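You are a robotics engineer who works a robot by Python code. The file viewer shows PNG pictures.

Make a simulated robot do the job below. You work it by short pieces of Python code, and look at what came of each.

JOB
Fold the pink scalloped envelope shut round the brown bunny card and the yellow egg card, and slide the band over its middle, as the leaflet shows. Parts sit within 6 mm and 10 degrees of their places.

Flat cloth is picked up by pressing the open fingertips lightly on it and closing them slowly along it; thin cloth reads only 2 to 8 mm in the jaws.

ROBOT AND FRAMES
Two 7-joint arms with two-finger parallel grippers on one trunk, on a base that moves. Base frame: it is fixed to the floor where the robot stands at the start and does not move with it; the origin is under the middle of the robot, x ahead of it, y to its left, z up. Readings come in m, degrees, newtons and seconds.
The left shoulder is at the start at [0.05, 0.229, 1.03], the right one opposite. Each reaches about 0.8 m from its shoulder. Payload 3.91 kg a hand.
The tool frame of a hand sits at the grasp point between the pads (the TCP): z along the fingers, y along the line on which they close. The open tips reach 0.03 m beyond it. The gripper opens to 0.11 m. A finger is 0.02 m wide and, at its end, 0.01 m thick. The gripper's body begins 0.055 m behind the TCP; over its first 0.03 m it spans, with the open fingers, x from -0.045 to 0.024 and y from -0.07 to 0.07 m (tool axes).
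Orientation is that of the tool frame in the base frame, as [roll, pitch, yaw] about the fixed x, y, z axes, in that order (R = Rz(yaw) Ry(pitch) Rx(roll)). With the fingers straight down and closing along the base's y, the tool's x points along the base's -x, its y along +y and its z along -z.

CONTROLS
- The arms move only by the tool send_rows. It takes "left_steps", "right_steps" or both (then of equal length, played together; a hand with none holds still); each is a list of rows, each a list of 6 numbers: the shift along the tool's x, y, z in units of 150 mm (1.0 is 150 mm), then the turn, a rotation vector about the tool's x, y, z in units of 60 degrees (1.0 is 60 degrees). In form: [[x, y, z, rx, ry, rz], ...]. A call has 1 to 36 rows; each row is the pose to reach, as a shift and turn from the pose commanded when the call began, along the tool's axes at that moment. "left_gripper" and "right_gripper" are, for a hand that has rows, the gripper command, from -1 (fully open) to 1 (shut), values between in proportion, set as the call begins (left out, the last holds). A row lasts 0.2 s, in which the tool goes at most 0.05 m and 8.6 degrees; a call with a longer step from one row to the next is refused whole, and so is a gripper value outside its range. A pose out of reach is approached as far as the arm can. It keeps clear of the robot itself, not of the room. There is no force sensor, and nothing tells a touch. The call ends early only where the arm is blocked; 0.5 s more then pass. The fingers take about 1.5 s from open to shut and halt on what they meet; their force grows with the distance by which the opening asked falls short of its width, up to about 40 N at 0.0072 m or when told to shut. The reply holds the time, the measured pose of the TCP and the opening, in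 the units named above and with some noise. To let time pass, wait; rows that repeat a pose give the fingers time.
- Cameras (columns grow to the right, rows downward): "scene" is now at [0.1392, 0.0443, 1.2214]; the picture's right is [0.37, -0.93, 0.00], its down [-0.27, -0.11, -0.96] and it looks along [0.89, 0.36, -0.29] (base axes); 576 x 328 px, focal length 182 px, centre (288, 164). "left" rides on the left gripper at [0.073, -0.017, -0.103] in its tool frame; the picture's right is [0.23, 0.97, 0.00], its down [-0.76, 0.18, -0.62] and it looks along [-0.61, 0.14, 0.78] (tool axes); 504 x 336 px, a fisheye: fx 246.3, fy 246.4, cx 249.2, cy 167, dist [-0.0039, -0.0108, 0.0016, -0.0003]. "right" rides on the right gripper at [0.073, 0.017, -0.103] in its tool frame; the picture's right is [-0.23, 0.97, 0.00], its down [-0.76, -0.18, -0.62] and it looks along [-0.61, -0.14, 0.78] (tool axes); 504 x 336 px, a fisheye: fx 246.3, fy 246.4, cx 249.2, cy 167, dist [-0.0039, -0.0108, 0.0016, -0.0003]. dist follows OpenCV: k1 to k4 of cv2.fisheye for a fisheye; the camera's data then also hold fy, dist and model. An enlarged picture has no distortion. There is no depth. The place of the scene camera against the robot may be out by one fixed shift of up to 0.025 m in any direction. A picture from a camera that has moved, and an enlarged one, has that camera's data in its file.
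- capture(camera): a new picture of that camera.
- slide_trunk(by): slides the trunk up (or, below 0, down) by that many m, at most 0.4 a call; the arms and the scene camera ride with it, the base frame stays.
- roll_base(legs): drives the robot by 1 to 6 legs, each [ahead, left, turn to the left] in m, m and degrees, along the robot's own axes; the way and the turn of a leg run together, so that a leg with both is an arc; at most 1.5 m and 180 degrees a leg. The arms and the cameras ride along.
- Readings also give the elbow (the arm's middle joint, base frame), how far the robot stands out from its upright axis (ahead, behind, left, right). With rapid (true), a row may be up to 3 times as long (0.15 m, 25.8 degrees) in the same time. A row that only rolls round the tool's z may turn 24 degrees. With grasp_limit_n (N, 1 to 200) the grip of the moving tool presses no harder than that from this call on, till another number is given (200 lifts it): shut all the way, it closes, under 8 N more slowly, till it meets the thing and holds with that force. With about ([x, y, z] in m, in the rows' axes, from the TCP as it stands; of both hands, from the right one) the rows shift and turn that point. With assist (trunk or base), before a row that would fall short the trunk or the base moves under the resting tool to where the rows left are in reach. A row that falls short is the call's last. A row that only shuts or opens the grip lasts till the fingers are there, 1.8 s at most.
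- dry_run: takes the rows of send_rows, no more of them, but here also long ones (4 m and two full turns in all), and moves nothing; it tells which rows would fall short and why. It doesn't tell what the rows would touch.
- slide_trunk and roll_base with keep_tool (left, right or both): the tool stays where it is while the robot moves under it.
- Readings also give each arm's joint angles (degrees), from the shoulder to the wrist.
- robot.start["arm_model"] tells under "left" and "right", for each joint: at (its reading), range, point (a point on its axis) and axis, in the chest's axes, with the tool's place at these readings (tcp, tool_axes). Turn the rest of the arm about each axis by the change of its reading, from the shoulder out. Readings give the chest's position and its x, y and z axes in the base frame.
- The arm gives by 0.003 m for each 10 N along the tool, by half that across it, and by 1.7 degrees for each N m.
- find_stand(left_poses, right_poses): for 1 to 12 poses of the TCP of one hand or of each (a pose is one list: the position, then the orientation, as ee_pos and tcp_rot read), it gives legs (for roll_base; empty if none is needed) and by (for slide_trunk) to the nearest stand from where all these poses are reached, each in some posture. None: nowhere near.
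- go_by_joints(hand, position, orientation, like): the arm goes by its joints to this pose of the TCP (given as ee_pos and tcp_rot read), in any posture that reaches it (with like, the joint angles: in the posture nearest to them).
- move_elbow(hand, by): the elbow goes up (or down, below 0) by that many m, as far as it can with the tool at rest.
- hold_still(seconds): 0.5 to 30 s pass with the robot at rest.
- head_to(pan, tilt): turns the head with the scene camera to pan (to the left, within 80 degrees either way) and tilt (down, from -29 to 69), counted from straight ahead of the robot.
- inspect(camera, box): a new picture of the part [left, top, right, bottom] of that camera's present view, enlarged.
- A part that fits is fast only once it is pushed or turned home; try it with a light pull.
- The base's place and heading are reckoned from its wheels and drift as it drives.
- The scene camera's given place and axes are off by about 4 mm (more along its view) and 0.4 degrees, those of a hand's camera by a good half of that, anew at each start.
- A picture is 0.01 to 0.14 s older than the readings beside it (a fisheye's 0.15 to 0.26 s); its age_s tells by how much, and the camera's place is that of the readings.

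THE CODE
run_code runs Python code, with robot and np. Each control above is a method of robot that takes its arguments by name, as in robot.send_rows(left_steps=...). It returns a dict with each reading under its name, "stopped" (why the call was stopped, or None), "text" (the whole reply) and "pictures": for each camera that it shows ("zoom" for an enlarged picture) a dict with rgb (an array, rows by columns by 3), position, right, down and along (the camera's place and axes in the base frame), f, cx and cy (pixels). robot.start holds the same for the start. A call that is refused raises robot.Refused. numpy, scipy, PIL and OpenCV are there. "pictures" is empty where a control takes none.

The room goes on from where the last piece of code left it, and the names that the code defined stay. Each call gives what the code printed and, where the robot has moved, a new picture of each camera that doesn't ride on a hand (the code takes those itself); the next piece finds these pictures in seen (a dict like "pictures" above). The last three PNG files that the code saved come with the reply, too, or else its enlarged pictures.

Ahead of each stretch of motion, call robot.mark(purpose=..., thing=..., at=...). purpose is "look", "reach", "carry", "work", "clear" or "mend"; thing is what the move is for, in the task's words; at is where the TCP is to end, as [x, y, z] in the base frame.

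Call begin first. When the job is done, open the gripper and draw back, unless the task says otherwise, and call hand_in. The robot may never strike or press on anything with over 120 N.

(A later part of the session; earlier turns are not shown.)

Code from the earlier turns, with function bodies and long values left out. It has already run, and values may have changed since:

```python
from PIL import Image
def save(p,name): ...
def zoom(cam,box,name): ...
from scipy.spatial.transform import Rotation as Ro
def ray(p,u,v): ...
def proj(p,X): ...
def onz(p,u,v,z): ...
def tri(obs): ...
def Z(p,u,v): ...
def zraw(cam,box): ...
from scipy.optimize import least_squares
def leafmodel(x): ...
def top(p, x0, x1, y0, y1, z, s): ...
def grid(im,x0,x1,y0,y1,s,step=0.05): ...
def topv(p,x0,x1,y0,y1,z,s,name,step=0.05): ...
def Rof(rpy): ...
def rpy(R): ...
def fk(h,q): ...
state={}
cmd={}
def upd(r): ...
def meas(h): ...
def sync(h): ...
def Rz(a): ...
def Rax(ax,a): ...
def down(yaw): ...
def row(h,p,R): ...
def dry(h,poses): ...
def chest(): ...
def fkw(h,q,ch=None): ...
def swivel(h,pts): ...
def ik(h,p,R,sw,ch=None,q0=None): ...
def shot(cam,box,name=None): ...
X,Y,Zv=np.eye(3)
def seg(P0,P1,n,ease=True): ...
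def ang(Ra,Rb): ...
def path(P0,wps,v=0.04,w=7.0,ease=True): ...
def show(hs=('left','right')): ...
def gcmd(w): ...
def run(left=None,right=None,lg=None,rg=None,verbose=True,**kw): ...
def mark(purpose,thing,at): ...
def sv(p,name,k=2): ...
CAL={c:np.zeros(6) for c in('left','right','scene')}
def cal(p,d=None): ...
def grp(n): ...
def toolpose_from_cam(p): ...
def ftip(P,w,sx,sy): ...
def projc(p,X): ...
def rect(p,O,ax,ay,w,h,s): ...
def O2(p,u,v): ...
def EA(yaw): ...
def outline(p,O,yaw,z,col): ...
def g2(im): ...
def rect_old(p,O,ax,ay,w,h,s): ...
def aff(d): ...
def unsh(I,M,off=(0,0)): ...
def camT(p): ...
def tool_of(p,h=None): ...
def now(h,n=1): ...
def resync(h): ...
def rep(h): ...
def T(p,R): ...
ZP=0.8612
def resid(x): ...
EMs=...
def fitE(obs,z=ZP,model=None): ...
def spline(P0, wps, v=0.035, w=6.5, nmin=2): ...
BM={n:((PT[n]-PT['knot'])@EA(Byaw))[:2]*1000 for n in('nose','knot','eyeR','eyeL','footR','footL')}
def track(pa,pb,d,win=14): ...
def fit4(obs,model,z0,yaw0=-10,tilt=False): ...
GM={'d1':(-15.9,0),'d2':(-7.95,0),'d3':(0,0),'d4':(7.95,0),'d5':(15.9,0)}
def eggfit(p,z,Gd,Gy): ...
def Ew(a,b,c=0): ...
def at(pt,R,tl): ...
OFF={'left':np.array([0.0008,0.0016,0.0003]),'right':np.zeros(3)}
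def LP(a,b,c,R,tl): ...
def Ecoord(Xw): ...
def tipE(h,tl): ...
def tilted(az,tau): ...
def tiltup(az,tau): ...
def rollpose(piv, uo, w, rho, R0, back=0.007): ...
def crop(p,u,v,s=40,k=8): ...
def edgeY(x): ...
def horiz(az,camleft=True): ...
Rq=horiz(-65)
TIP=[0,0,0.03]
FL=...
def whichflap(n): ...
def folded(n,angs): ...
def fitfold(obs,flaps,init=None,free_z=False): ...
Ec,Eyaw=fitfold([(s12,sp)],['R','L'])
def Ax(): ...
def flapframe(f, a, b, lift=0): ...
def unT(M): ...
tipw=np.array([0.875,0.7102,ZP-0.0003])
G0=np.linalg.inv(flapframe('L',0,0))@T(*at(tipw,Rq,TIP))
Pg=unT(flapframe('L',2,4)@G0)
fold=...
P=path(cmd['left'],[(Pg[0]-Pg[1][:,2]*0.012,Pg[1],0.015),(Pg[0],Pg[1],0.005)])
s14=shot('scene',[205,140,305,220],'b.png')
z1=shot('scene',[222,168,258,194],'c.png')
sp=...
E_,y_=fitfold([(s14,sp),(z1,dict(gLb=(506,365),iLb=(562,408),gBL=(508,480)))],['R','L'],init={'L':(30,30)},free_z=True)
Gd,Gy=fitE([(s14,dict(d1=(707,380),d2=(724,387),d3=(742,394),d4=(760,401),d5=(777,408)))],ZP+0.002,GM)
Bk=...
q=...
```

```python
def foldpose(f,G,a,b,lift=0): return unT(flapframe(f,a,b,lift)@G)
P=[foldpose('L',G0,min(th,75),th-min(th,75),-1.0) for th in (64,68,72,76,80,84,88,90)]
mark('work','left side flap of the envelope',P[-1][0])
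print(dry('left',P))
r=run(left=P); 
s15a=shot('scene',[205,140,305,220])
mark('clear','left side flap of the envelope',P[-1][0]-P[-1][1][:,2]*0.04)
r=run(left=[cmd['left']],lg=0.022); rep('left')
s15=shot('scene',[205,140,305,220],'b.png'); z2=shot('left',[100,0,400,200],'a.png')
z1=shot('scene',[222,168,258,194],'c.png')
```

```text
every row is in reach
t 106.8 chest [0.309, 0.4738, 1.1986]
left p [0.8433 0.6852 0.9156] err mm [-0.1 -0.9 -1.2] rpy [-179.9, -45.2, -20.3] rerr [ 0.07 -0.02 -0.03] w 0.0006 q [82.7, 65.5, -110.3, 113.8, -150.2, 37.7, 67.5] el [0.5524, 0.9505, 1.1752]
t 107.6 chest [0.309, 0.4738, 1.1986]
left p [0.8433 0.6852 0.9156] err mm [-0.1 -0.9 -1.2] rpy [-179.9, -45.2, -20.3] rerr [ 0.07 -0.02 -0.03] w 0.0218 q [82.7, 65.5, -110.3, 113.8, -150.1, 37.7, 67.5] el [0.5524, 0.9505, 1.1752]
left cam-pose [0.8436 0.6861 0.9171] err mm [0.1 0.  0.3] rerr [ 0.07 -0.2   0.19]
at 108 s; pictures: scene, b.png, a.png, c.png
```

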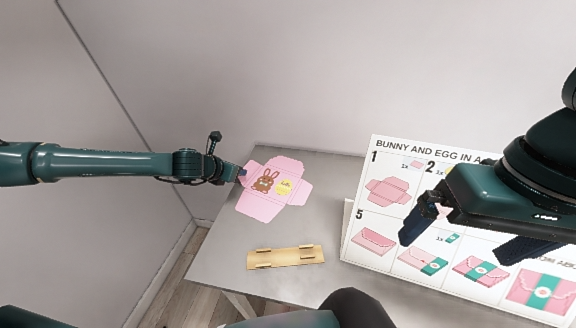

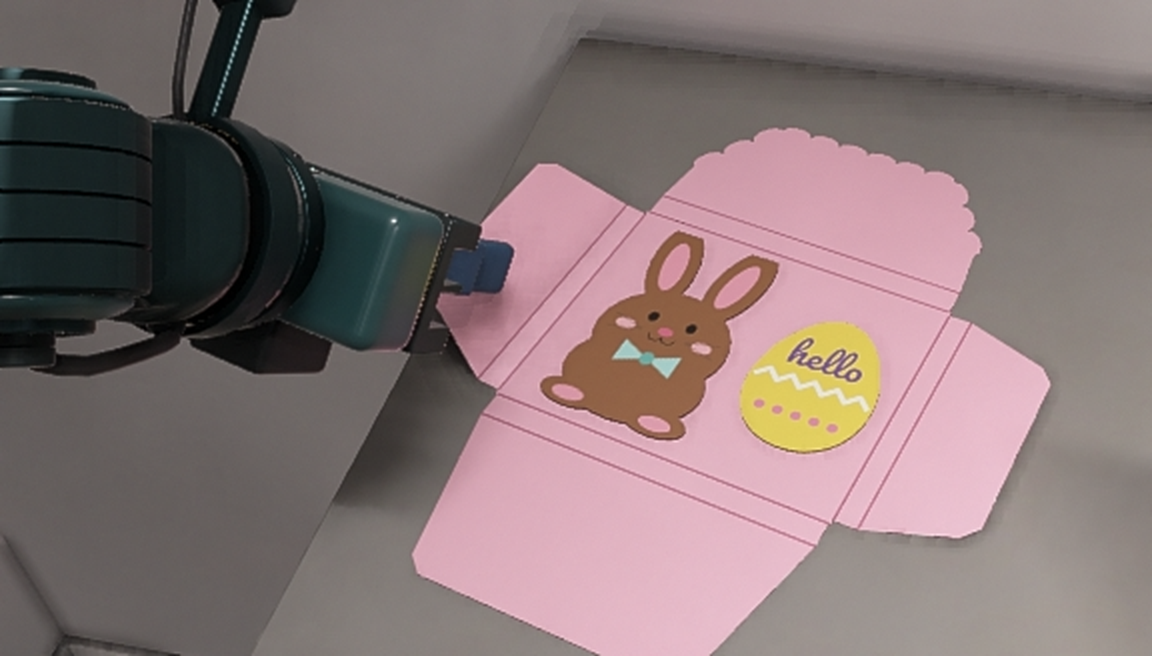

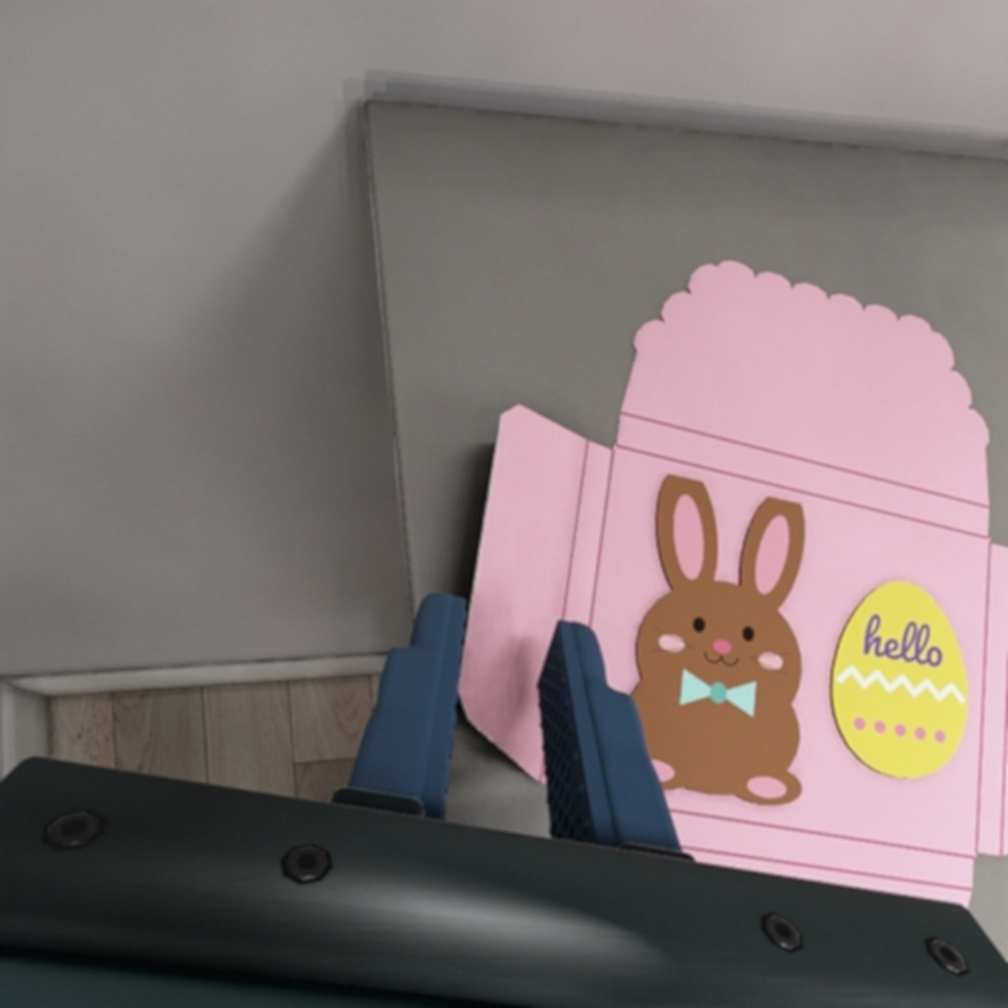

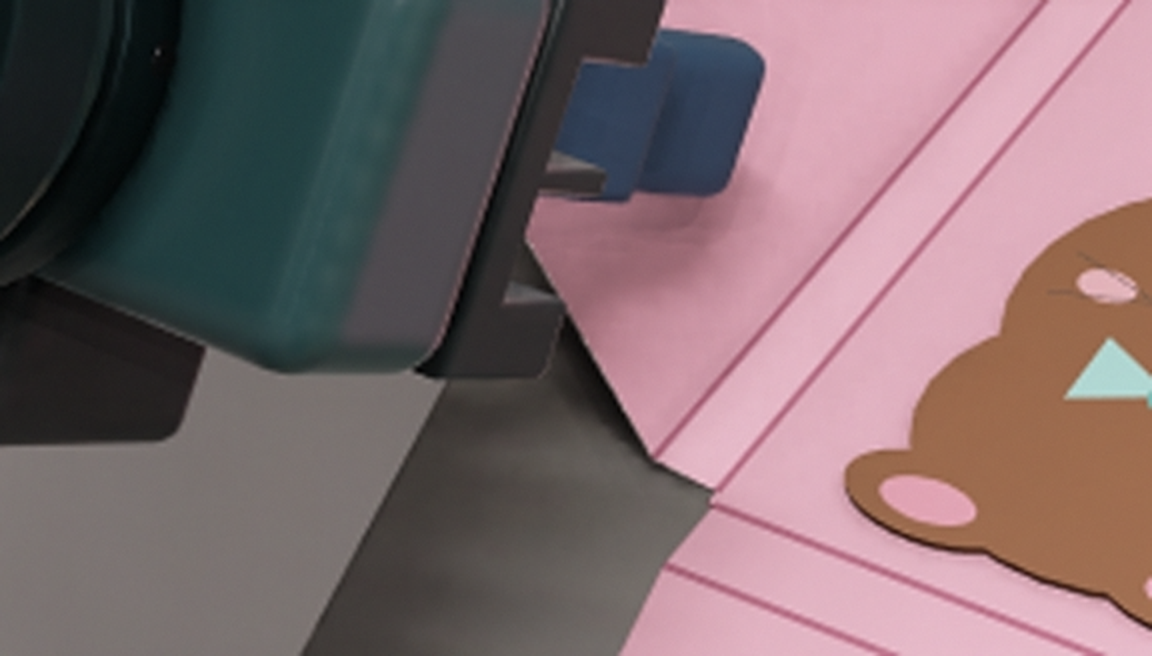

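```python
sp=dict(BR=(831,521),TL=(646,211),TR=(951,314),gBR=(815,546),gBL=(481,414),gTL=(664,196),gTR=(959,292),gRb=(859,527),gRt=(971,323),gLt=(627,203),
rf0=(959,539),rf1=(982,531),rf2=(1050,384),rf3=(1042,366),lf2=(538,164),lf3=(555,164),bf2=(417,573),bf3=(413,554))
lp=dict(lf2=(501,416),lf3=(520,404),gLt=(587,440),TL=(614,447),gTL=(620,413),gTR=(987,507),TR=(989,540),BR=(975,855),gBR=(971,888))
Ec,Eyaw=fitfold([(s15,sp),(z1,dict(gLb=(654,460),iLb=(716,492),gBL=(664,565)))],['R','L'],init={'L':(30,30)})
E_,y_=fitfold([(z2,lp)],['L'],init={'L':(30,30)})
Gd,Gy=fitE([(s15,dict(d1=(759,403),d2=(777,409),d3=(796,416),d4=(814,422),d5=(832,428)))],ZP+0.001,GM)
Bk,By=fitE([(s15,dict(nose=(666,333),knot=(646,358),eyeR=(691,328),eyeL=(654,316),footR=(654,424),footL=(566,393)))],ZP+0.001,BM)
print(Ecoord(Gd),Gy-Eyaw,Ecoord(Bk),By-Eyaw)
sv(s15a,'a.png')
z3=shot('scene',[205,140,305,220],'b.png')
```

```text
centre [0.8511 0.5721] yaw -19.09 dz,tilts [0.19 0.13 0.08] rms 0.96
R inner,outer [ 3.  -2.7] +- [2.9 3.5] tip [127.  -39.    0.8]
L inner,outer [ 8.3 34.3] +- [1.4 1.7] tip [-115.8  -39.    29.9]
centre [0.8546 0.5678] yaw -19.42 dz,tilts [ 0.7  -0.04 -0.58] rms 1.62
L inner,outer [13.1 28.2] +- [3.  3.3] tip [-116.3  -39.    30. ]
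centre [0.8193 0.5403] yaw -17.65 max res mm 0.25
centre [0.843  0.6054] yaw -18.15 max res mm 0.56
[ 40.515  -19.6701   1.7   ] 1.4403803625850955 [-28.8206 -18.5808   1.7   ] 0.9380116407326362
at 108 s; pictures: a.png, b.png
```

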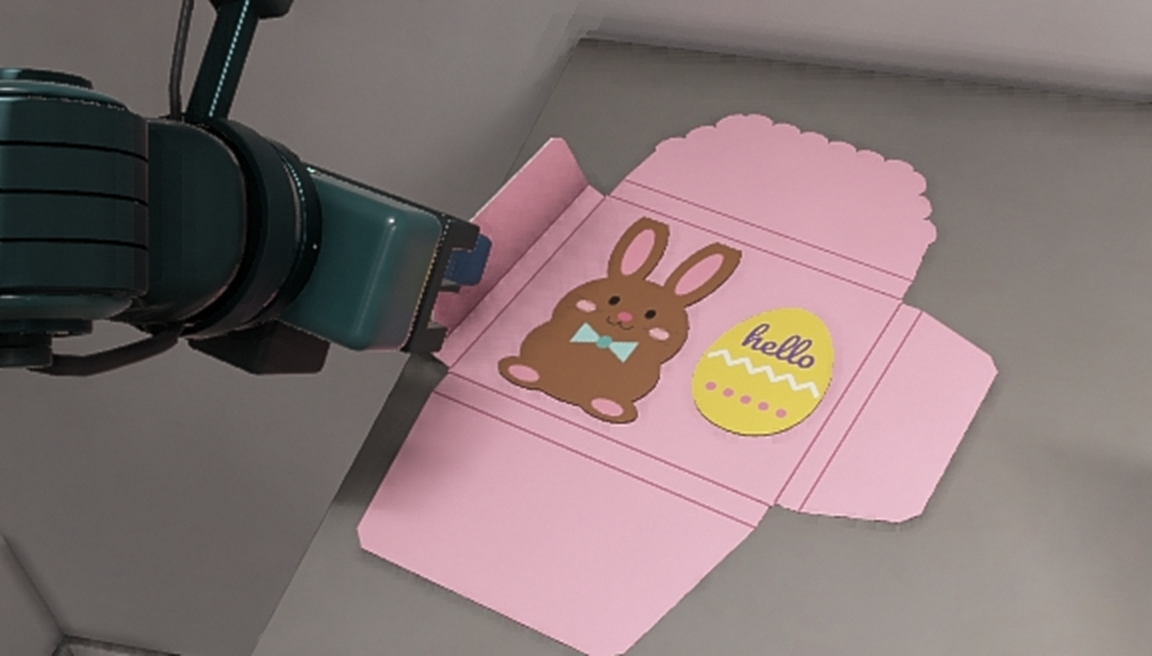

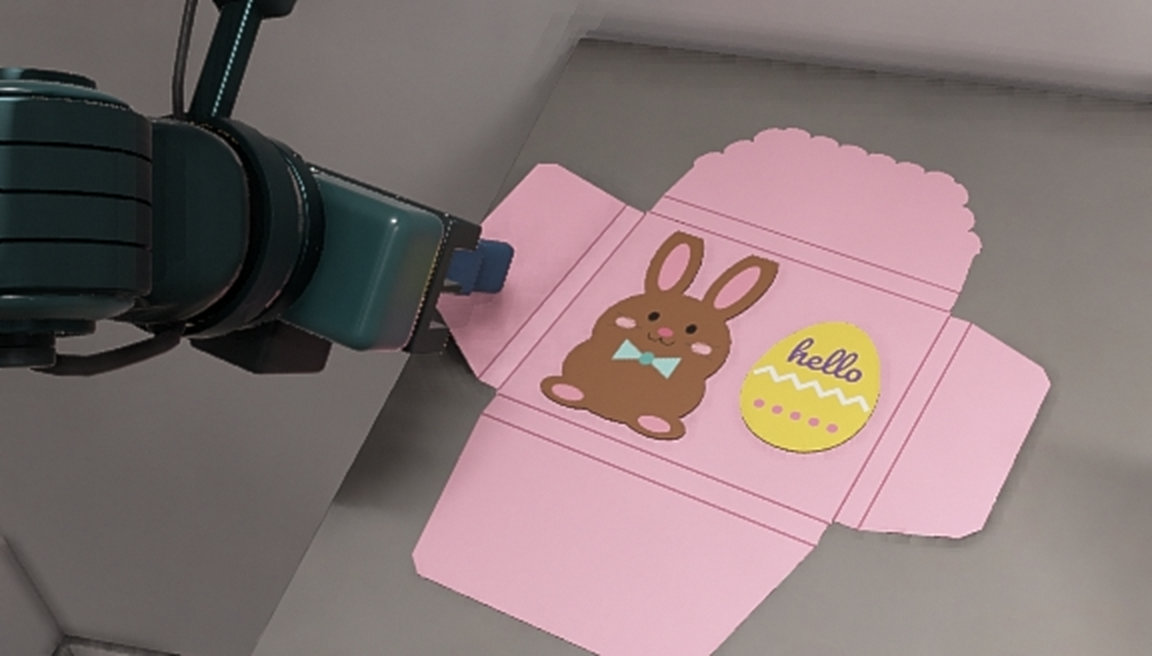

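```python
EcS,EyawS=Ec.copy(),Eyaw
sp=dict(BR=(773,504),TL=(609,196),BL=(448,371),TR=(902,300),gBR=(755,527),gBL=(434,391),gTL=(626,180),gTR=(912,280),gRb=(801,511),gRt=(921,310),gLt=(590,184),gLb=(433,353),
rf0=(898,522),rf1=(921,514),rf2=(998,371),rf3=(989,353),lf3=(562,140),bf2=(362,547),bf3=(357,528))
fitfold([(s15a,sp)],['R','L'],init={'L':(30,60)},free_z=True)
import time
time.sleep(1.0)
z3=shot('scene',[222,150,272,200],'b.png')
z4=shot('left',[200,60,310,200],'a.png')
```

```text
centre [0.858  0.5934] yaw -20.22 dz,tilts [0.76 0.34 0.26] rms 0.99
R inner,outer [-0.2  2. ] +- [3.2 3.7] tip [127.  -39.    1.3]
L inner,outer [28.  60.3] +- [3.3 3.4] tip [-85.1 -39.   46.7]
at 108 s; pictures: b.png, a.png
```

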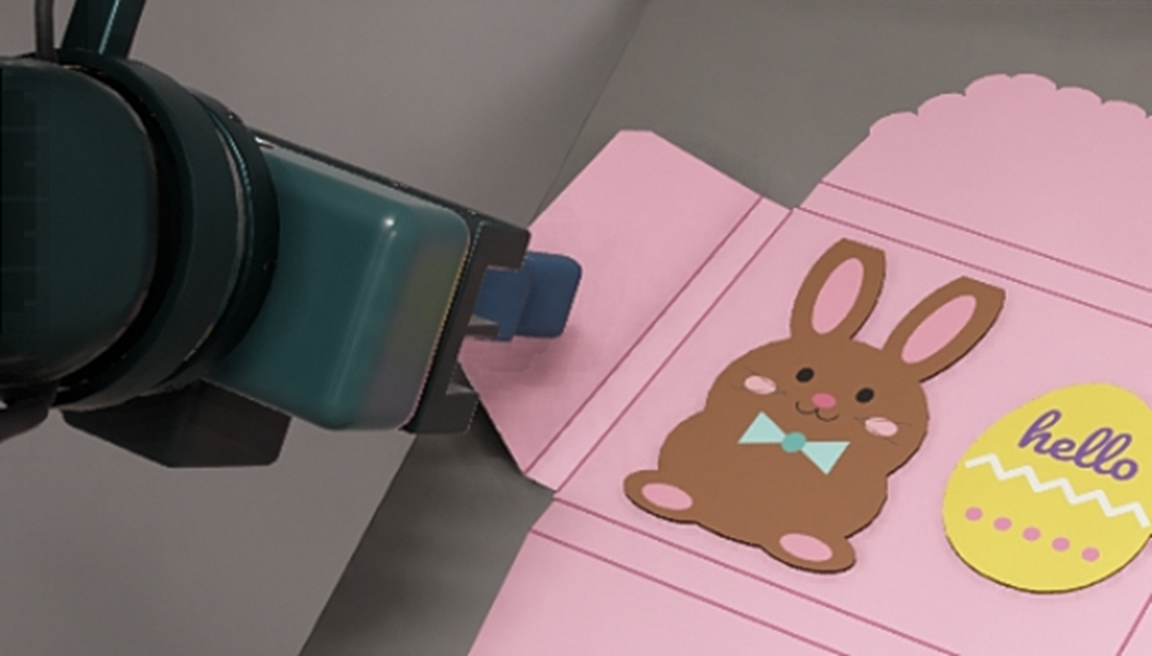

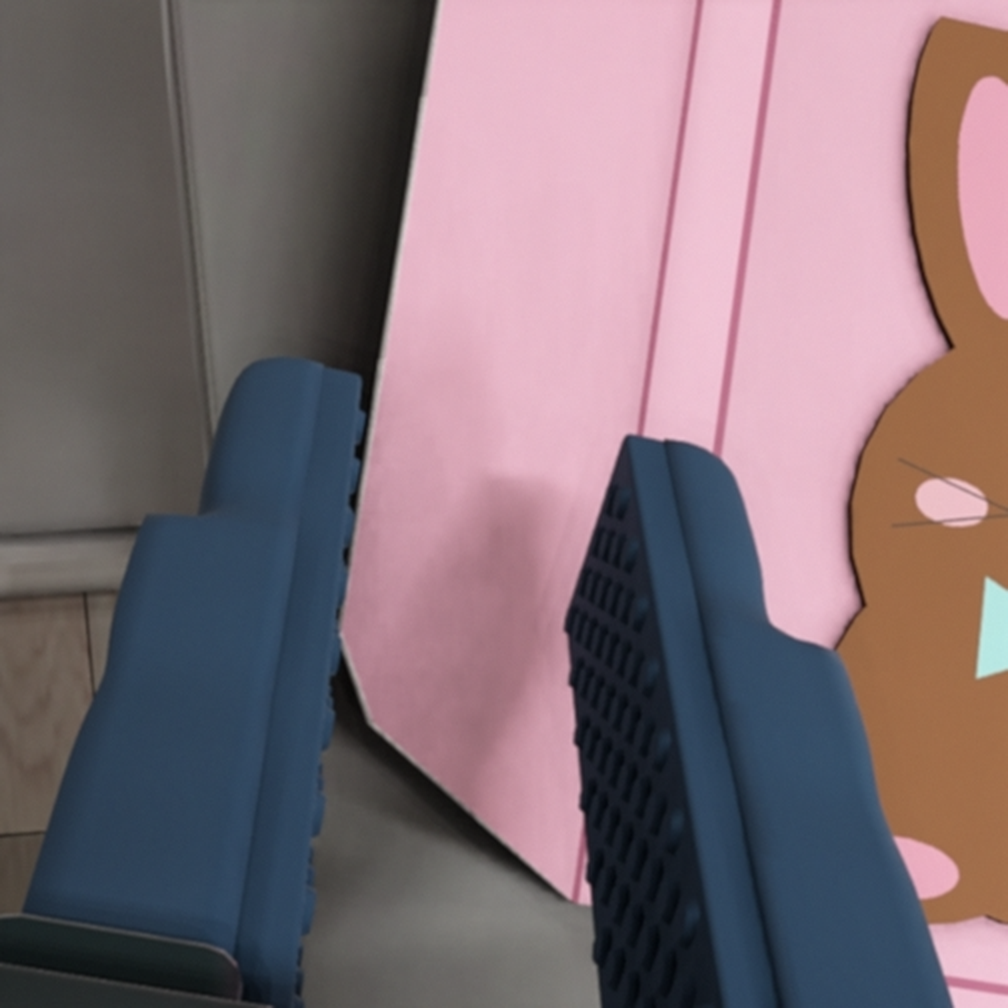

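```python
Ec,Eyaw=EcS.copy(),EyawS; exw,eyw=EA(Eyaw)[:,0],EA(Eyaw)[:,1]
def flapgrasp(s,c,delta,camsign=1):
    # tool in flap frame (along, crease, normal): tip s mm from outer crease, c mm along it, leaning delta in the flap's plane
    d=np.radians(delta); z=np.array([-np.cos(d),np.sin(d),0]); x=camsign*np.array([np.sin(d),np.cos(d),0]); R=np.array([x,np.cross(z,x),z]).T
    return T(np.array([s,c,0])/1000-z*0.03,R)
F=flapframe('L',8,34); print(F[:3,1]@eyw)
sg=np.sign(F[:3,1]@eyw)
G1=flapgrasp(21,0,15*sg,sg)
Pg=foldpose('L',G1,8,35); print(Pg[0],Pg[1][:,2],Pg[1][:,0])
p0,R0=cmd['left']
pre=(Pg[0]-Pg[1][:,2]*0.030,Pg[1])
Pa=spline(cmd['left'],[(p0-R0[:,2]*0.012+[0,0,0.012]-exw*0.003,R0),pre],w=6)
Pb=path(pre,[Pg],v=0.008)
def swingposes(f,G,E0,y0,E1,y1,ab0,ab1,n,lift=1.0,via=None):
    global Ec,Eyaw
    keep=(Ec,Eyaw); out=[]
    for i in range(1,n+1):
        s=i/n; s=0.4*s+0.6*(3*s*s-2*s**3)
        Ec=E0+(E1-E0)*s+(0 if via is None else np.asarray(via)*np.sin(np.pi*s)); Eyaw=y0+(y1-y0)*s
        ab=np.array(ab0)+(np.array(ab1)-ab0)*min(1,s*3)
        out.append(foldpose(f,G,*ab,lift))
    Ec,Eyaw=keep; return out
E2=np.array([0.80,0.612,ZP]); y2=-19.1-138
Pc=[foldpose('L',G1,8+20*k/8,35+27*k/8,0.5) for k in range(1,9)]
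Pd=swingposes('L',G1,Ec,Eyaw,E2,y2,(28,62),(28,62),26)
Ec,Eyaw=E2,y2
Pe=[foldpose('L',G1,28,b,0.5) for b in (68,75,82,88,94)]
Ec,Eyaw=EcS.copy(),EyawS
allp=Pa+Pb+Pc+Pd+Pe
print(len(Pa),dry('left',(Pa+Pb+Pc)[:36])); print(dry('left',allp[::2]))
q=np.array(state['left_joint angles'])
for Pf in allp[::4]+[allp[-1]]:
    q,c=ik('left',Pf[0],Pf[1],5,q0=q); print(Pf[0],np.round(q),round(c,3),fkw('left',q)[2][5])
```

```text
-0.9999999999999997
[0.8835 0.6894 0.8964] [ 0.0136 -0.7522 -0.6588] [ 0.9747 -0.137   0.1765]
12 every row is in reach
every row is in reach
[0.8367 0.6913 0.9364] [  69.   69.  -90.  117. -144.   42.   56.] 0.0 [0.7102 0.7378 1.0702]
[0.8385 0.7035 0.9363] [ 70.  71. -87. 106. -98.  38.  23.] 0.0 [0.7541 0.7874 1.0844]
[0.8584 0.711  0.9273] [ 71.  63. -87.  83. -56.  52.  -7.] 0.0 [0.8281 0.8358 1.0673]
[0.8832 0.7086 0.9131] [ 70.  52. -87.  61. -43.  67. -16.] 0.0 [0.8805 0.8515 1.0383]
[0.8835 0.6894 0.8964] [ 68.  50. -87.  61. -43.  64. -16.] 0.0 [0.8809 0.8324 1.0215]
[0.8779 0.6734 0.9103] [ 77.  53. -93.  80. -74.  56.  10.] 0.0 [0.8554 0.7586 1.0786]
[0.8712 0.6539 0.9161] [  82.   47.  -97.   92. -105.   65.   35.] 0.0 [0.8247 0.67   1.0996]
[0.885  0.6507 0.9166] [ 82.  46. -96.  86. -99.  63.  16.] 0.0 [0.8437 0.6774 1.1001]
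[0.9019 0.6371 0.9166] [ 82.  42. -96.  77. -90.  63. -13.] 0.0 [0.8735 0.6773 1.1001]
[0.9098 0.6106 0.9166] [ 82.  35. -96.  67. -81.  68. -45.] 0.0 [0.9023 0.6592 1.1001]
[0.8999 0.5787 0.9166] [ 83.  28. -96.  61. -76.  74. -73.] 0.0 [0.9156 0.6253 1.1001]
[0.8753 0.5534 0.9166] [ 83.  24. -97.  61. -76.  79. -93.] 0.0 [0.909  0.5893 1.1001]
[0.849  0.5404 0.9166] [  83.   23.  -97.   65.  -77.   82. -106.] 0.0 [0.8922 0.5639 1.1001]
[0.8354 0.5482 0.9148] [  82.   33.  -97.   77.  -75.   70. -113.] 0.0 [0.8647 0.6053 1.0936]
[0.8295 0.5622 0.9085] [  77.   45.  -96.   86.  -67.   53. -127.] 0.0 [0.837  0.6709 1.0641]
at 108 s; pictures: scene
```

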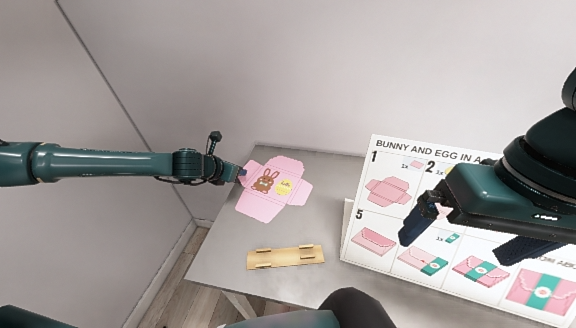

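```python
ps=shot('scene',[205,140,305,220],'a_scene.png')
pl=robot.capture(camera='left')['pictures']['left']; Image.fromarray(pl['rgb']).resize((1008,672),Image.LANCZOS).save('a_left.png')
pf=robot.capture(camera='scene')['pictures']['scene']; Image.fromarray(pf['rgb']).resize((1152,656),Image.LANCZOS).save('a_full.png')
print(len(Pa),len(Pb),len(Pc),len(Pd),len(Pe))
for nm,P in [('Pa',Pa),('Pb',Pb),('Pc',Pc),('Pd',Pd),('Pe',Pe)]:
    print(nm,np.round(P[-1][0],4),np.round(rpy(P[-1][1]),1))
print(FL, OFF, Ec,Eyaw)
print(EMs)
```

```text
12 5 8 26 5
Pa [0.8831 0.712  0.9161] [132.  -10.2  -8. ]
Pb [0.8835 0.6894 0.8964] [132.  -10.2  -8. ]
Pc [0.8712 0.6539 0.9161] [180.  -15.  -19.1]
Pd [0.8398 0.5378 0.9166] [-180.   -15.  -157.1]
Pe [0.8295 0.5622 0.9085] [-147.1  -12.7 -165.2]
{'R': (array([1., 0., 0.]), 75, 10), 'L': (array([-1.,  0.,  0.]), 75, 10), 'B': (array([ 0., -1.,  0.]), 59, 12.1), 'T': (array([0., 1., 0.]), 59, 13.2)} {'left': array([0., 0., 0.]), 'right': array([0., 0., 0.])} [0.8511 0.5721 0.8612] -19.085774453387764
{'BL': (-75, -59), 'BR': (75, -59), 'TL': (-75, 59), 'TR': (75, 59), 'gBL': (-73.7, -71.1), 'gBR': (73.7, -71.1), 'gTL': (-73.7, 72.2), 'gTR': (73.7, 72.2), 'gRb': (85, -57.6), 'gRt': (85, 57.6), 'gLb': (-85, -57.6), 'gLt': (-85, 57.6), 'bf0': (57.8, -137), 'bf1': (51, -143), 'bf2': (-51, -143), 'bf3': (-57.8, -137), 'rf0': (121.2, -45.9), 'rf1': (127, -39), 'rf2': (127, 39), 'rf3': (121.2, 45.9), 'lf0': (-121.2, -45.9), 'lf1': (-127, -39), 'lf2': (-127, 39), 'lf3': (-121.2, 45.9), 'iLb': (-75, -57.6), 'iLt': (-75, 57.6), 'iRb': (75, -57.6), 'iRt': (75, 57.6)}
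at 108 s; pictures: a_scene.png, a_left.png, a_full.png
```

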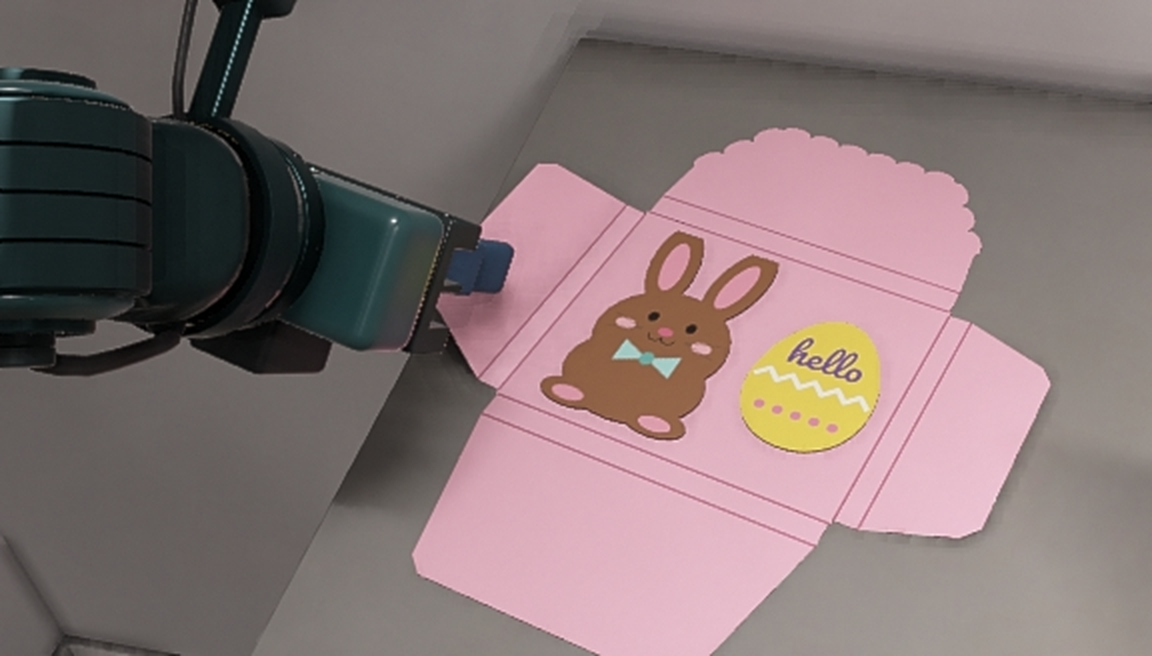

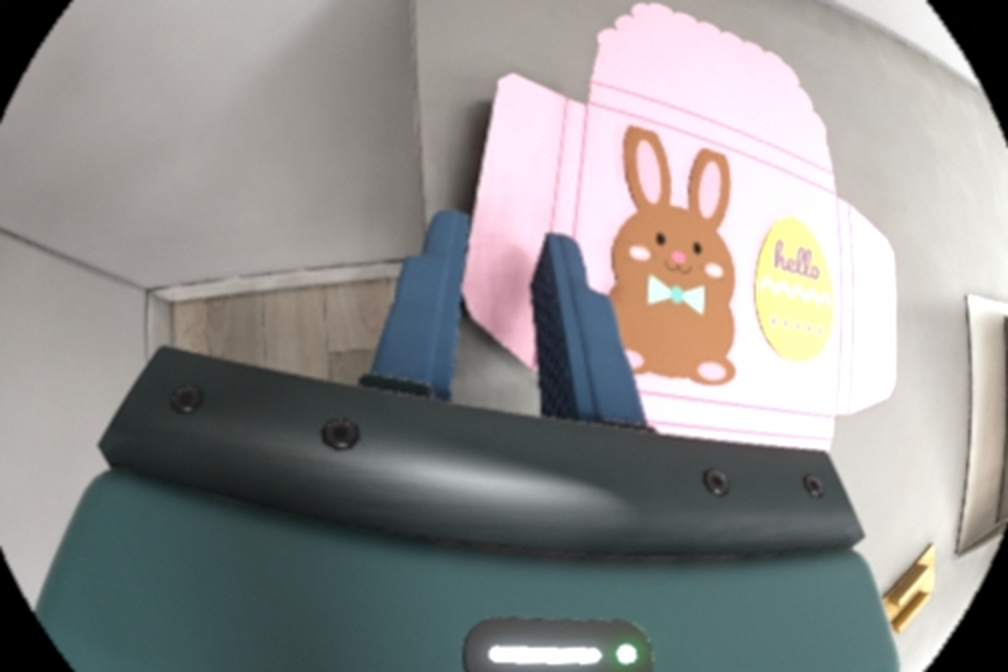

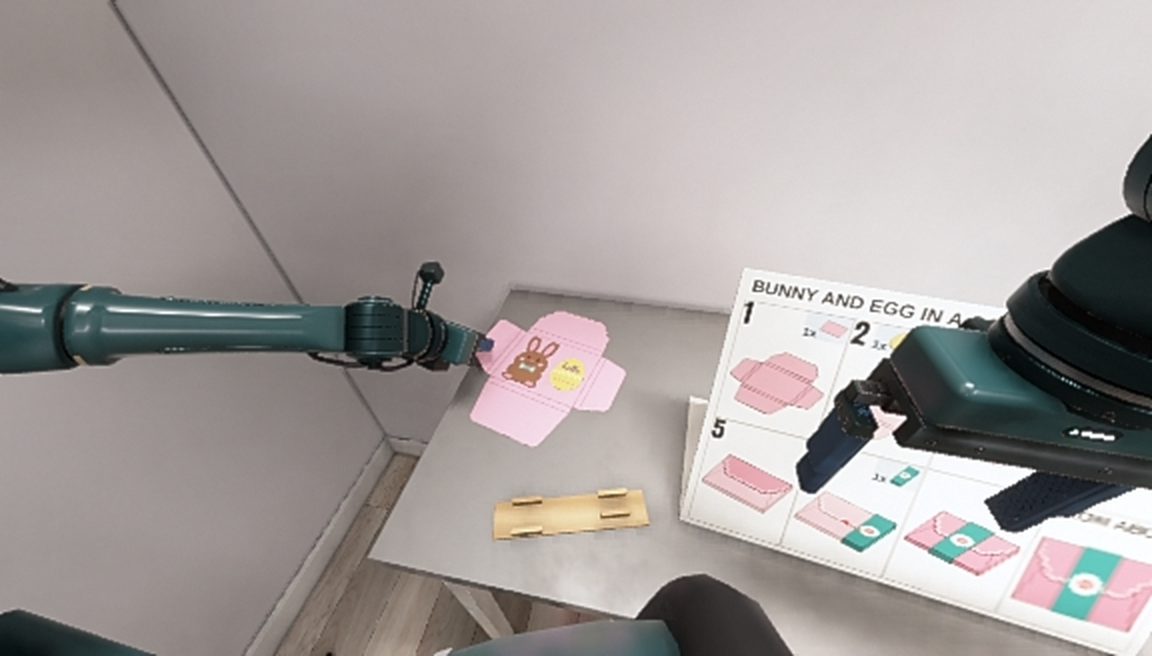

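```python
mark('reach','left side flap of the envelope',Pb[-1][0])
r=run(left=Pa+[Pa[-1]],lg=0.020)
pl=shot('left',[130,20,400,200],'a_left.png'); ps=shot('scene',[205,140,305,220],'a_scene.png')
rep('left')
for h in ['left','right']:
    print(h,[ (j['at'],j['range']) for j in robot.start['arm_model'][h]['joints']] if 'joints' in robot.start['arm_model'][h] else robot.start['arm_model'][h])
```

```text
t 110.9 chest [0.3095, 0.4732, 1.2056]
left p [0.8829 0.7119 0.9155] err mm [-0.2 -0.1 -0.6] rpy [131.9, -10.1, -8.2] rerr [-0.1   0.08 -0.22] w 0.0218 q [75.5, 51.7, -98.5, 59.7, -34.2, 64.9, -21.1] el [0.6052, 0.9064, 1.1503]
left cam-pose [0.883  0.7136 0.9169] err mm [-0.1  1.6  0.7] rerr [-0.17 -0.1  -0.19]
left {'at': [-3.6, 125.26, 42.12, 110.46, -42.15, 105.47, -137.64], 'range': [[-66.0, 170.0], [-23.0, 147.0], [-147.0, 147.0], [2.0, 144.0], [-164.0, 164.0], [-115.0, 115.0], [-172.0, 172.0]], 'point': [[0.05, 0.1646, 0.0], [0.05, 0.229, 0.0], [0.0534, 0.3049, 0.0536], [0.0767, 0.4744, 0.1886], [0.1513, 0.4248, 0.2285], [0.2968, 0.2925, 0.283], [0.2968, 0.2925, 0.228]], 'axis': [[0.0, -1.0, 0.0], [0.998, 0.0, -0.0628], [-0.0362, -0.8166, -0.5761], [0.6313, 0.4282, -0.6466], [-0.7131, 0.6482, -0.2671], [0.6725, 0.7401, 0.0002], [-0.0003, 0.0001, 1.0]], 'slides': [False, False, False, False, False, False, False], 'tcp': [0.2968, 0.2925, 0.093], 'tool_axes': [[-1.0, -0.0016, -0.0003], [-0.0016, 1.0, -0.0001], [0.0003, -0.0001, -1.0]]}
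right {'at': [120.14, -3.68, -74.48, 59.81, -68.45, 115.16, -107.45], 'range': [[-66.0, 170.0], [-23.0, 147.0], [-147.0, 147.0], [2.0, 144.0], [-164.0, 164.0], [-115.0, 115.0], [-172.0, 172.0]], 'point': [[0.05, -0.1646, 0.0], [0.05, -0.229, 0.0], [0.1303, -0.223, 0.0466], [0.3138, -0.1899, 0.1594], [0.3567, -0.1156, 0.2068], [0.4121, 0.0606, 0.2936], [0.4121, 0.0606, 0.2386]], 'axis': [[0.0, -1.0, 0.0], [0.5022, 0.0, -0.8648], [0.863, 0.0641, 0.5011], [-0.469, -0.2671, 0.8419], [0.2716, 0.8634, 0.4252], [-0.9539, 0.3001, 0.0], [0.0, 0.0, -1.0]], 'slides': [False, False, False, False, False, False, False], 'tcp': [0.4121, 0.0606, 0.1036], 'tool_axes': [[-1.0, 0.0002, 0.0], [0.0002, 1.0, 0.0], [0.0, 0.0, -1.0]]}
at 111 s; pictures: scene, a_left.png, a_scene.png
```

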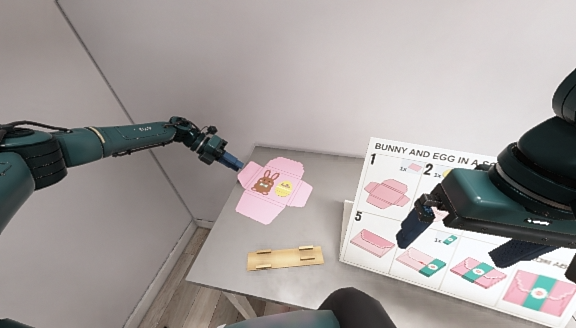

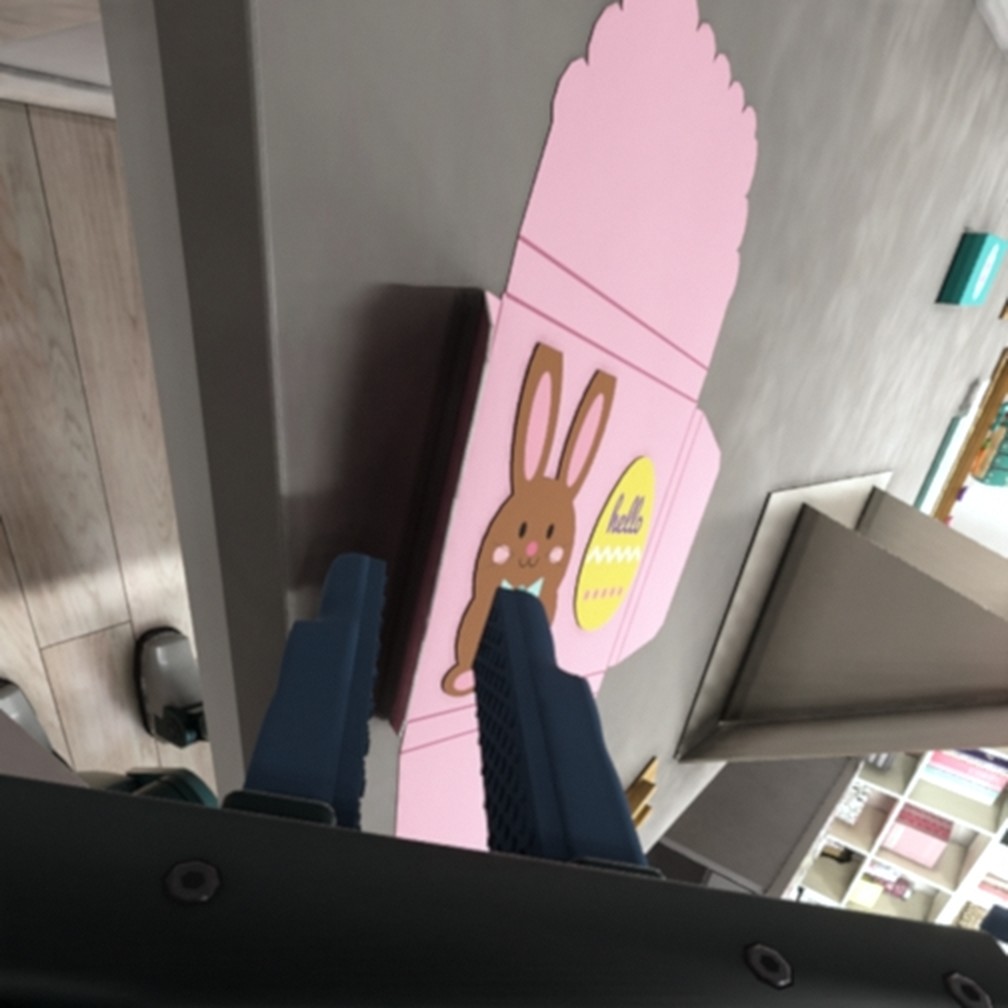

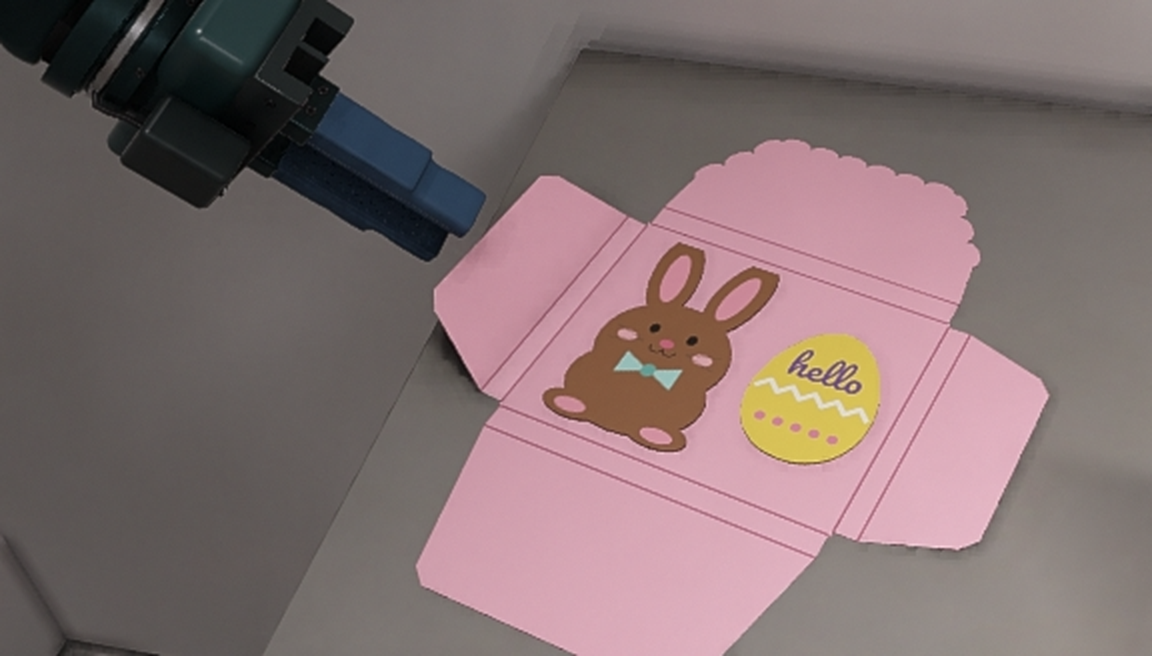

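```python
from PIL import ImageDraw
def overlay(p,angs,name,extra=None,cards=None):
    im=Image.fromarray(p['rgb']); im=im.resize((im.width*2,im.height*2),Image.LANCZOS); d=ImageDraw.Draw(im)
    ns=list(EMs); M=np.array([folded(n,angs) for n in ns])/1000
    W=M@EA(Eyaw).T+np.r_[Ec[:2],ZP]
    for n,uv in zip(ns,projc(p,W)*2-0.5):
        d.ellipse([uv[0]-2,uv[1]-2,uv[0]+2,uv[1]+2],outline=(0,0,255))
    if extra is not None:
        for uv in projc(p,np.array(extra))*2-0.5: d.ellipse([uv[0]-3,uv[1]-3,uv[0]+3,uv[1]+3],outline=(0,255,0))
    im.save(name)
overlay(pl,{'L':(8,34)},'a_left.png'); overlay(ps,{'L':(8,34)},'a_scene.png')
```

```text
at 111 s; pictures: a_left.png, a_scene.png
```

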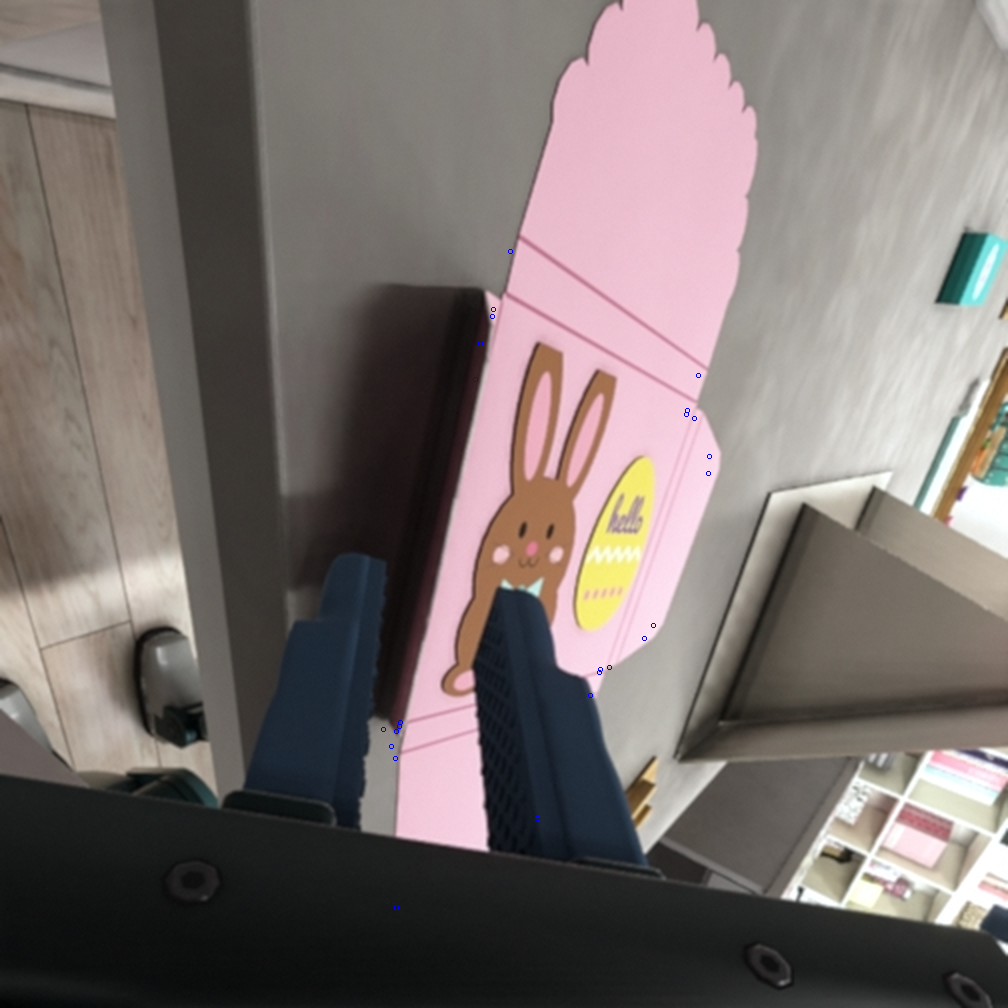

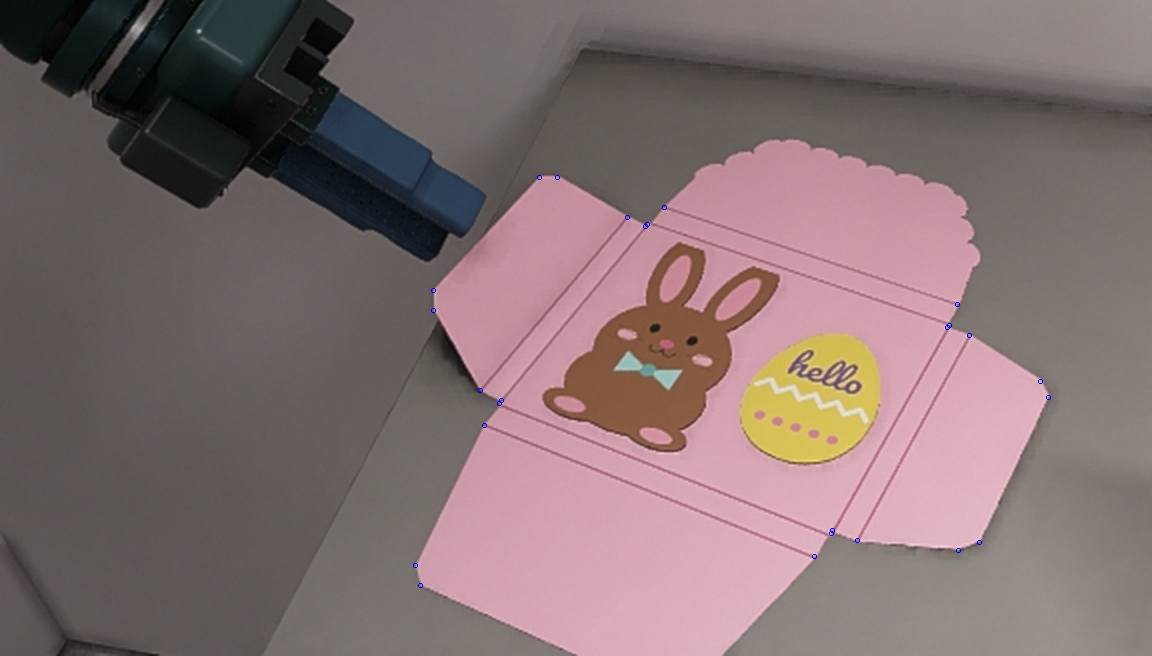

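```python
pl=shot('left',[130,20,400,200]); overlay(pl,{'L':(8,34)},'a_left.png'); print(CAL); print({k:v for k,v in pl.items() if k!='rgb'})
```

```text
{'left': array([-0.0005, -0.0008,  0.0032, -0.0029,  0.0034,  0.0007]), 'right': array([-0.0021, -0.0009, -0.0007, -0.0025,  0.0018, -0.0029]), 'scene': array([-0.0014,  0.0125,  0.0105,  0.0015,  0.0021, -0.0018])}
{'position': array([0.9574, 0.7924, 0.985 ]), 'right': array([ 0.0019, -0.6567,  0.7542]), 'down': array([-0.7885,  0.4628,  0.4051]), 'along': array([-0.6151, -0.5955, -0.5168]), 'f': 347.6, 'cx': 213.4, 'cy': 366.3, 'age_s': 0.198, 'cam': 'left'}
at 111 s; pictures: a_left.png
```

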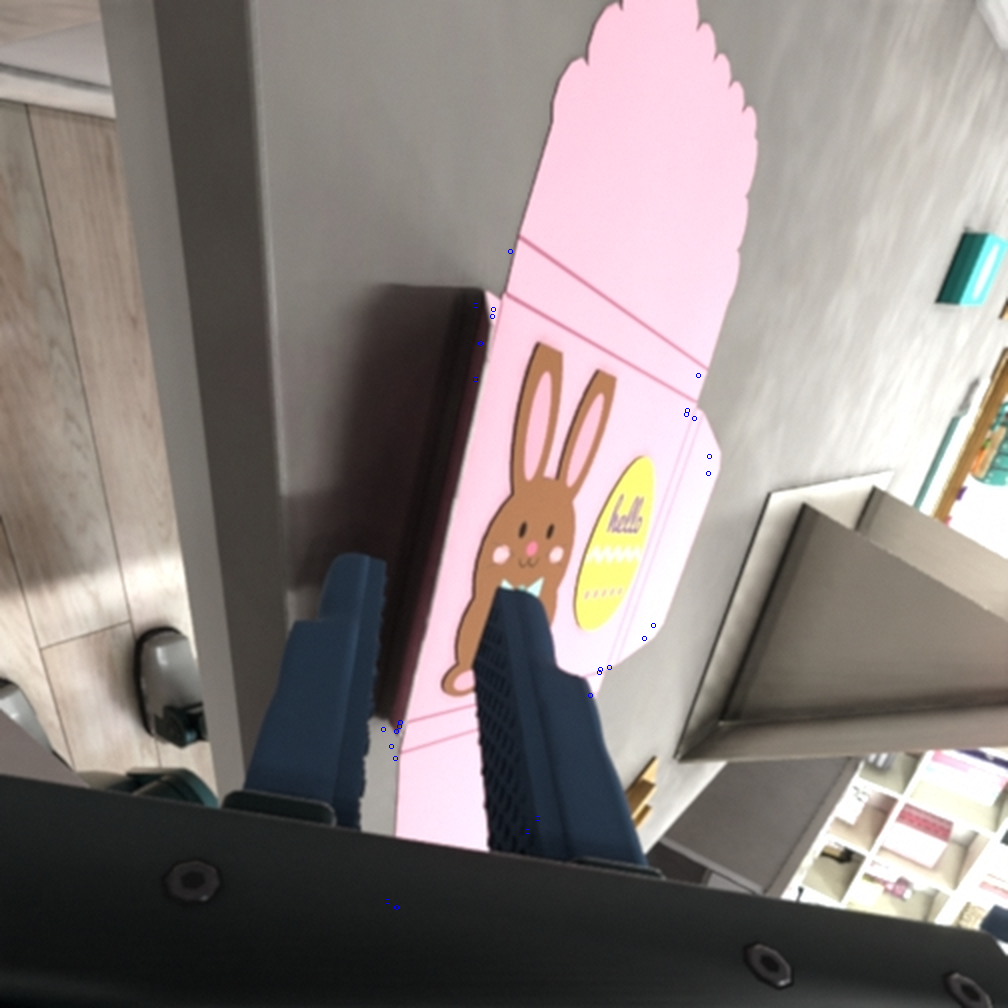

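```python
dl={'gTL':(521,236),'TL':(505,292),'gTR':(708,369),'TR':(697,402),'gRt':(703,409),'rf3':(720,447),'rf2':(720,464),'gBL':(400,753),'BL':(407,723),'gLt':(485,291),'rf1':(664,617),'gRb':(617,663),'lf2':(476,371),'lf1':(395,733)}
print(fitfold([(pl,dl)],['L'],{'L':(8,34)},free_z=True))
print(fitfold([(pl,dl)],['L'],{'L':(8,34)},free_z=False))
print(Ec,Eyaw)
for k in range(3): rep('left')
print(tool_of(pl))
```

```text
centre [0.8549 0.573 ] yaw -18.43 dz,tilts [ 3.45  0.59 -0.05] rms 2.04
L inner,outer [ 9.5 29.7] +- [1.8 2.1] tip [-117.4  -39.    28.2]
(array([0.8549, 0.573 , 0.8612]), np.float64(-18.430442526222265))
centre [0.8544 0.5713] yaw -18.43 dz,tilts [ 1.91  0.59 -0.2 ] rms 3.13
L inner,outer [12.9 26.3] +- [1.7 2. ] tip [-117.3  -39.    28.8]
(array([0.8544, 0.5713, 0.8612]), np.float64(-18.425016656515876))
[0.8511 0.5721 0.8612] -19.085774453387764
left cam-pose [0.883  0.7136 0.9169] err mm [-0.1  1.6  0.7] rerr [-0.17 -0.1  -0.19]
left cam-pose [0.883  0.7136 0.9169] err mm [-0.1  1.6  0.7] rerr [-0.17 -0.1  -0.19]
left cam-pose [0.883  0.7136 0.9169] err mm [-0.1  1.6  0.7] rerr [-0.17 -0.1  -0.19]
(array([0.883 , 0.7136, 0.9169]), array([[ 0.9739, -0.2265,  0.0122],
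       [-0.1397, -0.6416, -0.7542],
       [ 0.1786,  0.7329, -0.6565]]))
at 111 s; pictures: none, as the robot has not moved
```

```python
def fitfull(obs,flaps,init=None,w=0.05):
    def W(t,names):
        angs={k:t[6+2*i:8+2*i] for i,k in enumerate(flaps)}
        A=EA(t[2])@Ro.from_rotvec(np.radians([t[4],t[5],0])).as_matrix()
        return np.array([folded(n,angs) for n in names])/1000@A.T+[t[0],t[1],ZP+t[3]/1000]
    def f(t):
        o=[]
        for p,d in obs: o+=list((projc(p,W(t,list(d)))*2-0.5-np.array(list(d.values()),float)).ravel())
        return np.array(o+list(t[3:6]*w))
    t0=np.r_[Ec[:2],Eyaw,0,0,0,np.ravel([(init or {}).get(k,(1,1)) for k in flaps])]
    s=least_squares(f,t0,x_scale=[1e-3,1e-3]+[1]*(len(t0)-2)); print(np.round(s.x,4),'rms %.2f'%np.sqrt(np.mean(s.fun**2)))
    return s.x,(lambda names:W(s.x,names)),s.fun
t,Wf,res=fitfull([(pl,dl)],['L'],{'L':(8,34)})
print(dict(zip(dl,np.round(res[:-3].reshape(-1,2),1).tolist())))
Pt=tool_of(pl); nm=['lf1','lf2','gLb','gLt']
print(np.round((Wf(nm)-Pt[0])@Pt[1]*1000,1))
M=np.array([folded(n,{'L':(8,34)}) for n in nm])/1000@EA(Eyaw).T+np.r_[Ec[:2],ZP]
print(np.round((M-cmd['left'][0])@cmd['left'][1]*1000,1))
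w=0.0218/2
overlay(pl,{'L':(8,34)},'a_left.png',extra=[Pt[0]+Pt[1]@np.array([x,y,0.03]) for x in(-0.01,0.01) for y in (-w-0.01,-w,w,w+0.01)])
```

```text
[  0.8549   0.573  -18.4304   3.45     0.5886  -0.0509   9.5349  29.7248] rms 2.04
{'gTL': [-0.2, 0.2], 'TL': [-1.5, 5.2], 'gTR': [2.2, -4.4], 'TR': [1.9, -1.4], 'gRt': [2.3, -0.8], 'rf3': [0.2, 0.6], 'rf2': [-1.8, 0.2], 'gBL': [0.1, 3.5], 'BL': [-1.7, 0.9], 'gLt': [0.2, 1.8], 'rf1': [-3.3, 2.4], 'gRb': [-1.0, -1.5], 'lf2': [0.9, -3.3], 'lf1': [0.5, -3.0]}
[[-29.5  -0.8  28.4]
 [ 46.1  -1.1  47.4]
 [-57.8   2.   64.5]
 [ 54.    1.5  92.6]]
[[-32.2  -0.5  29.4]
 [ 43.2  -0.5  49.6]
 [-61.    0.2  65.2]
 [ 50.3   0.2  95. ]]
at 111 s; pictures: a_left.png
```

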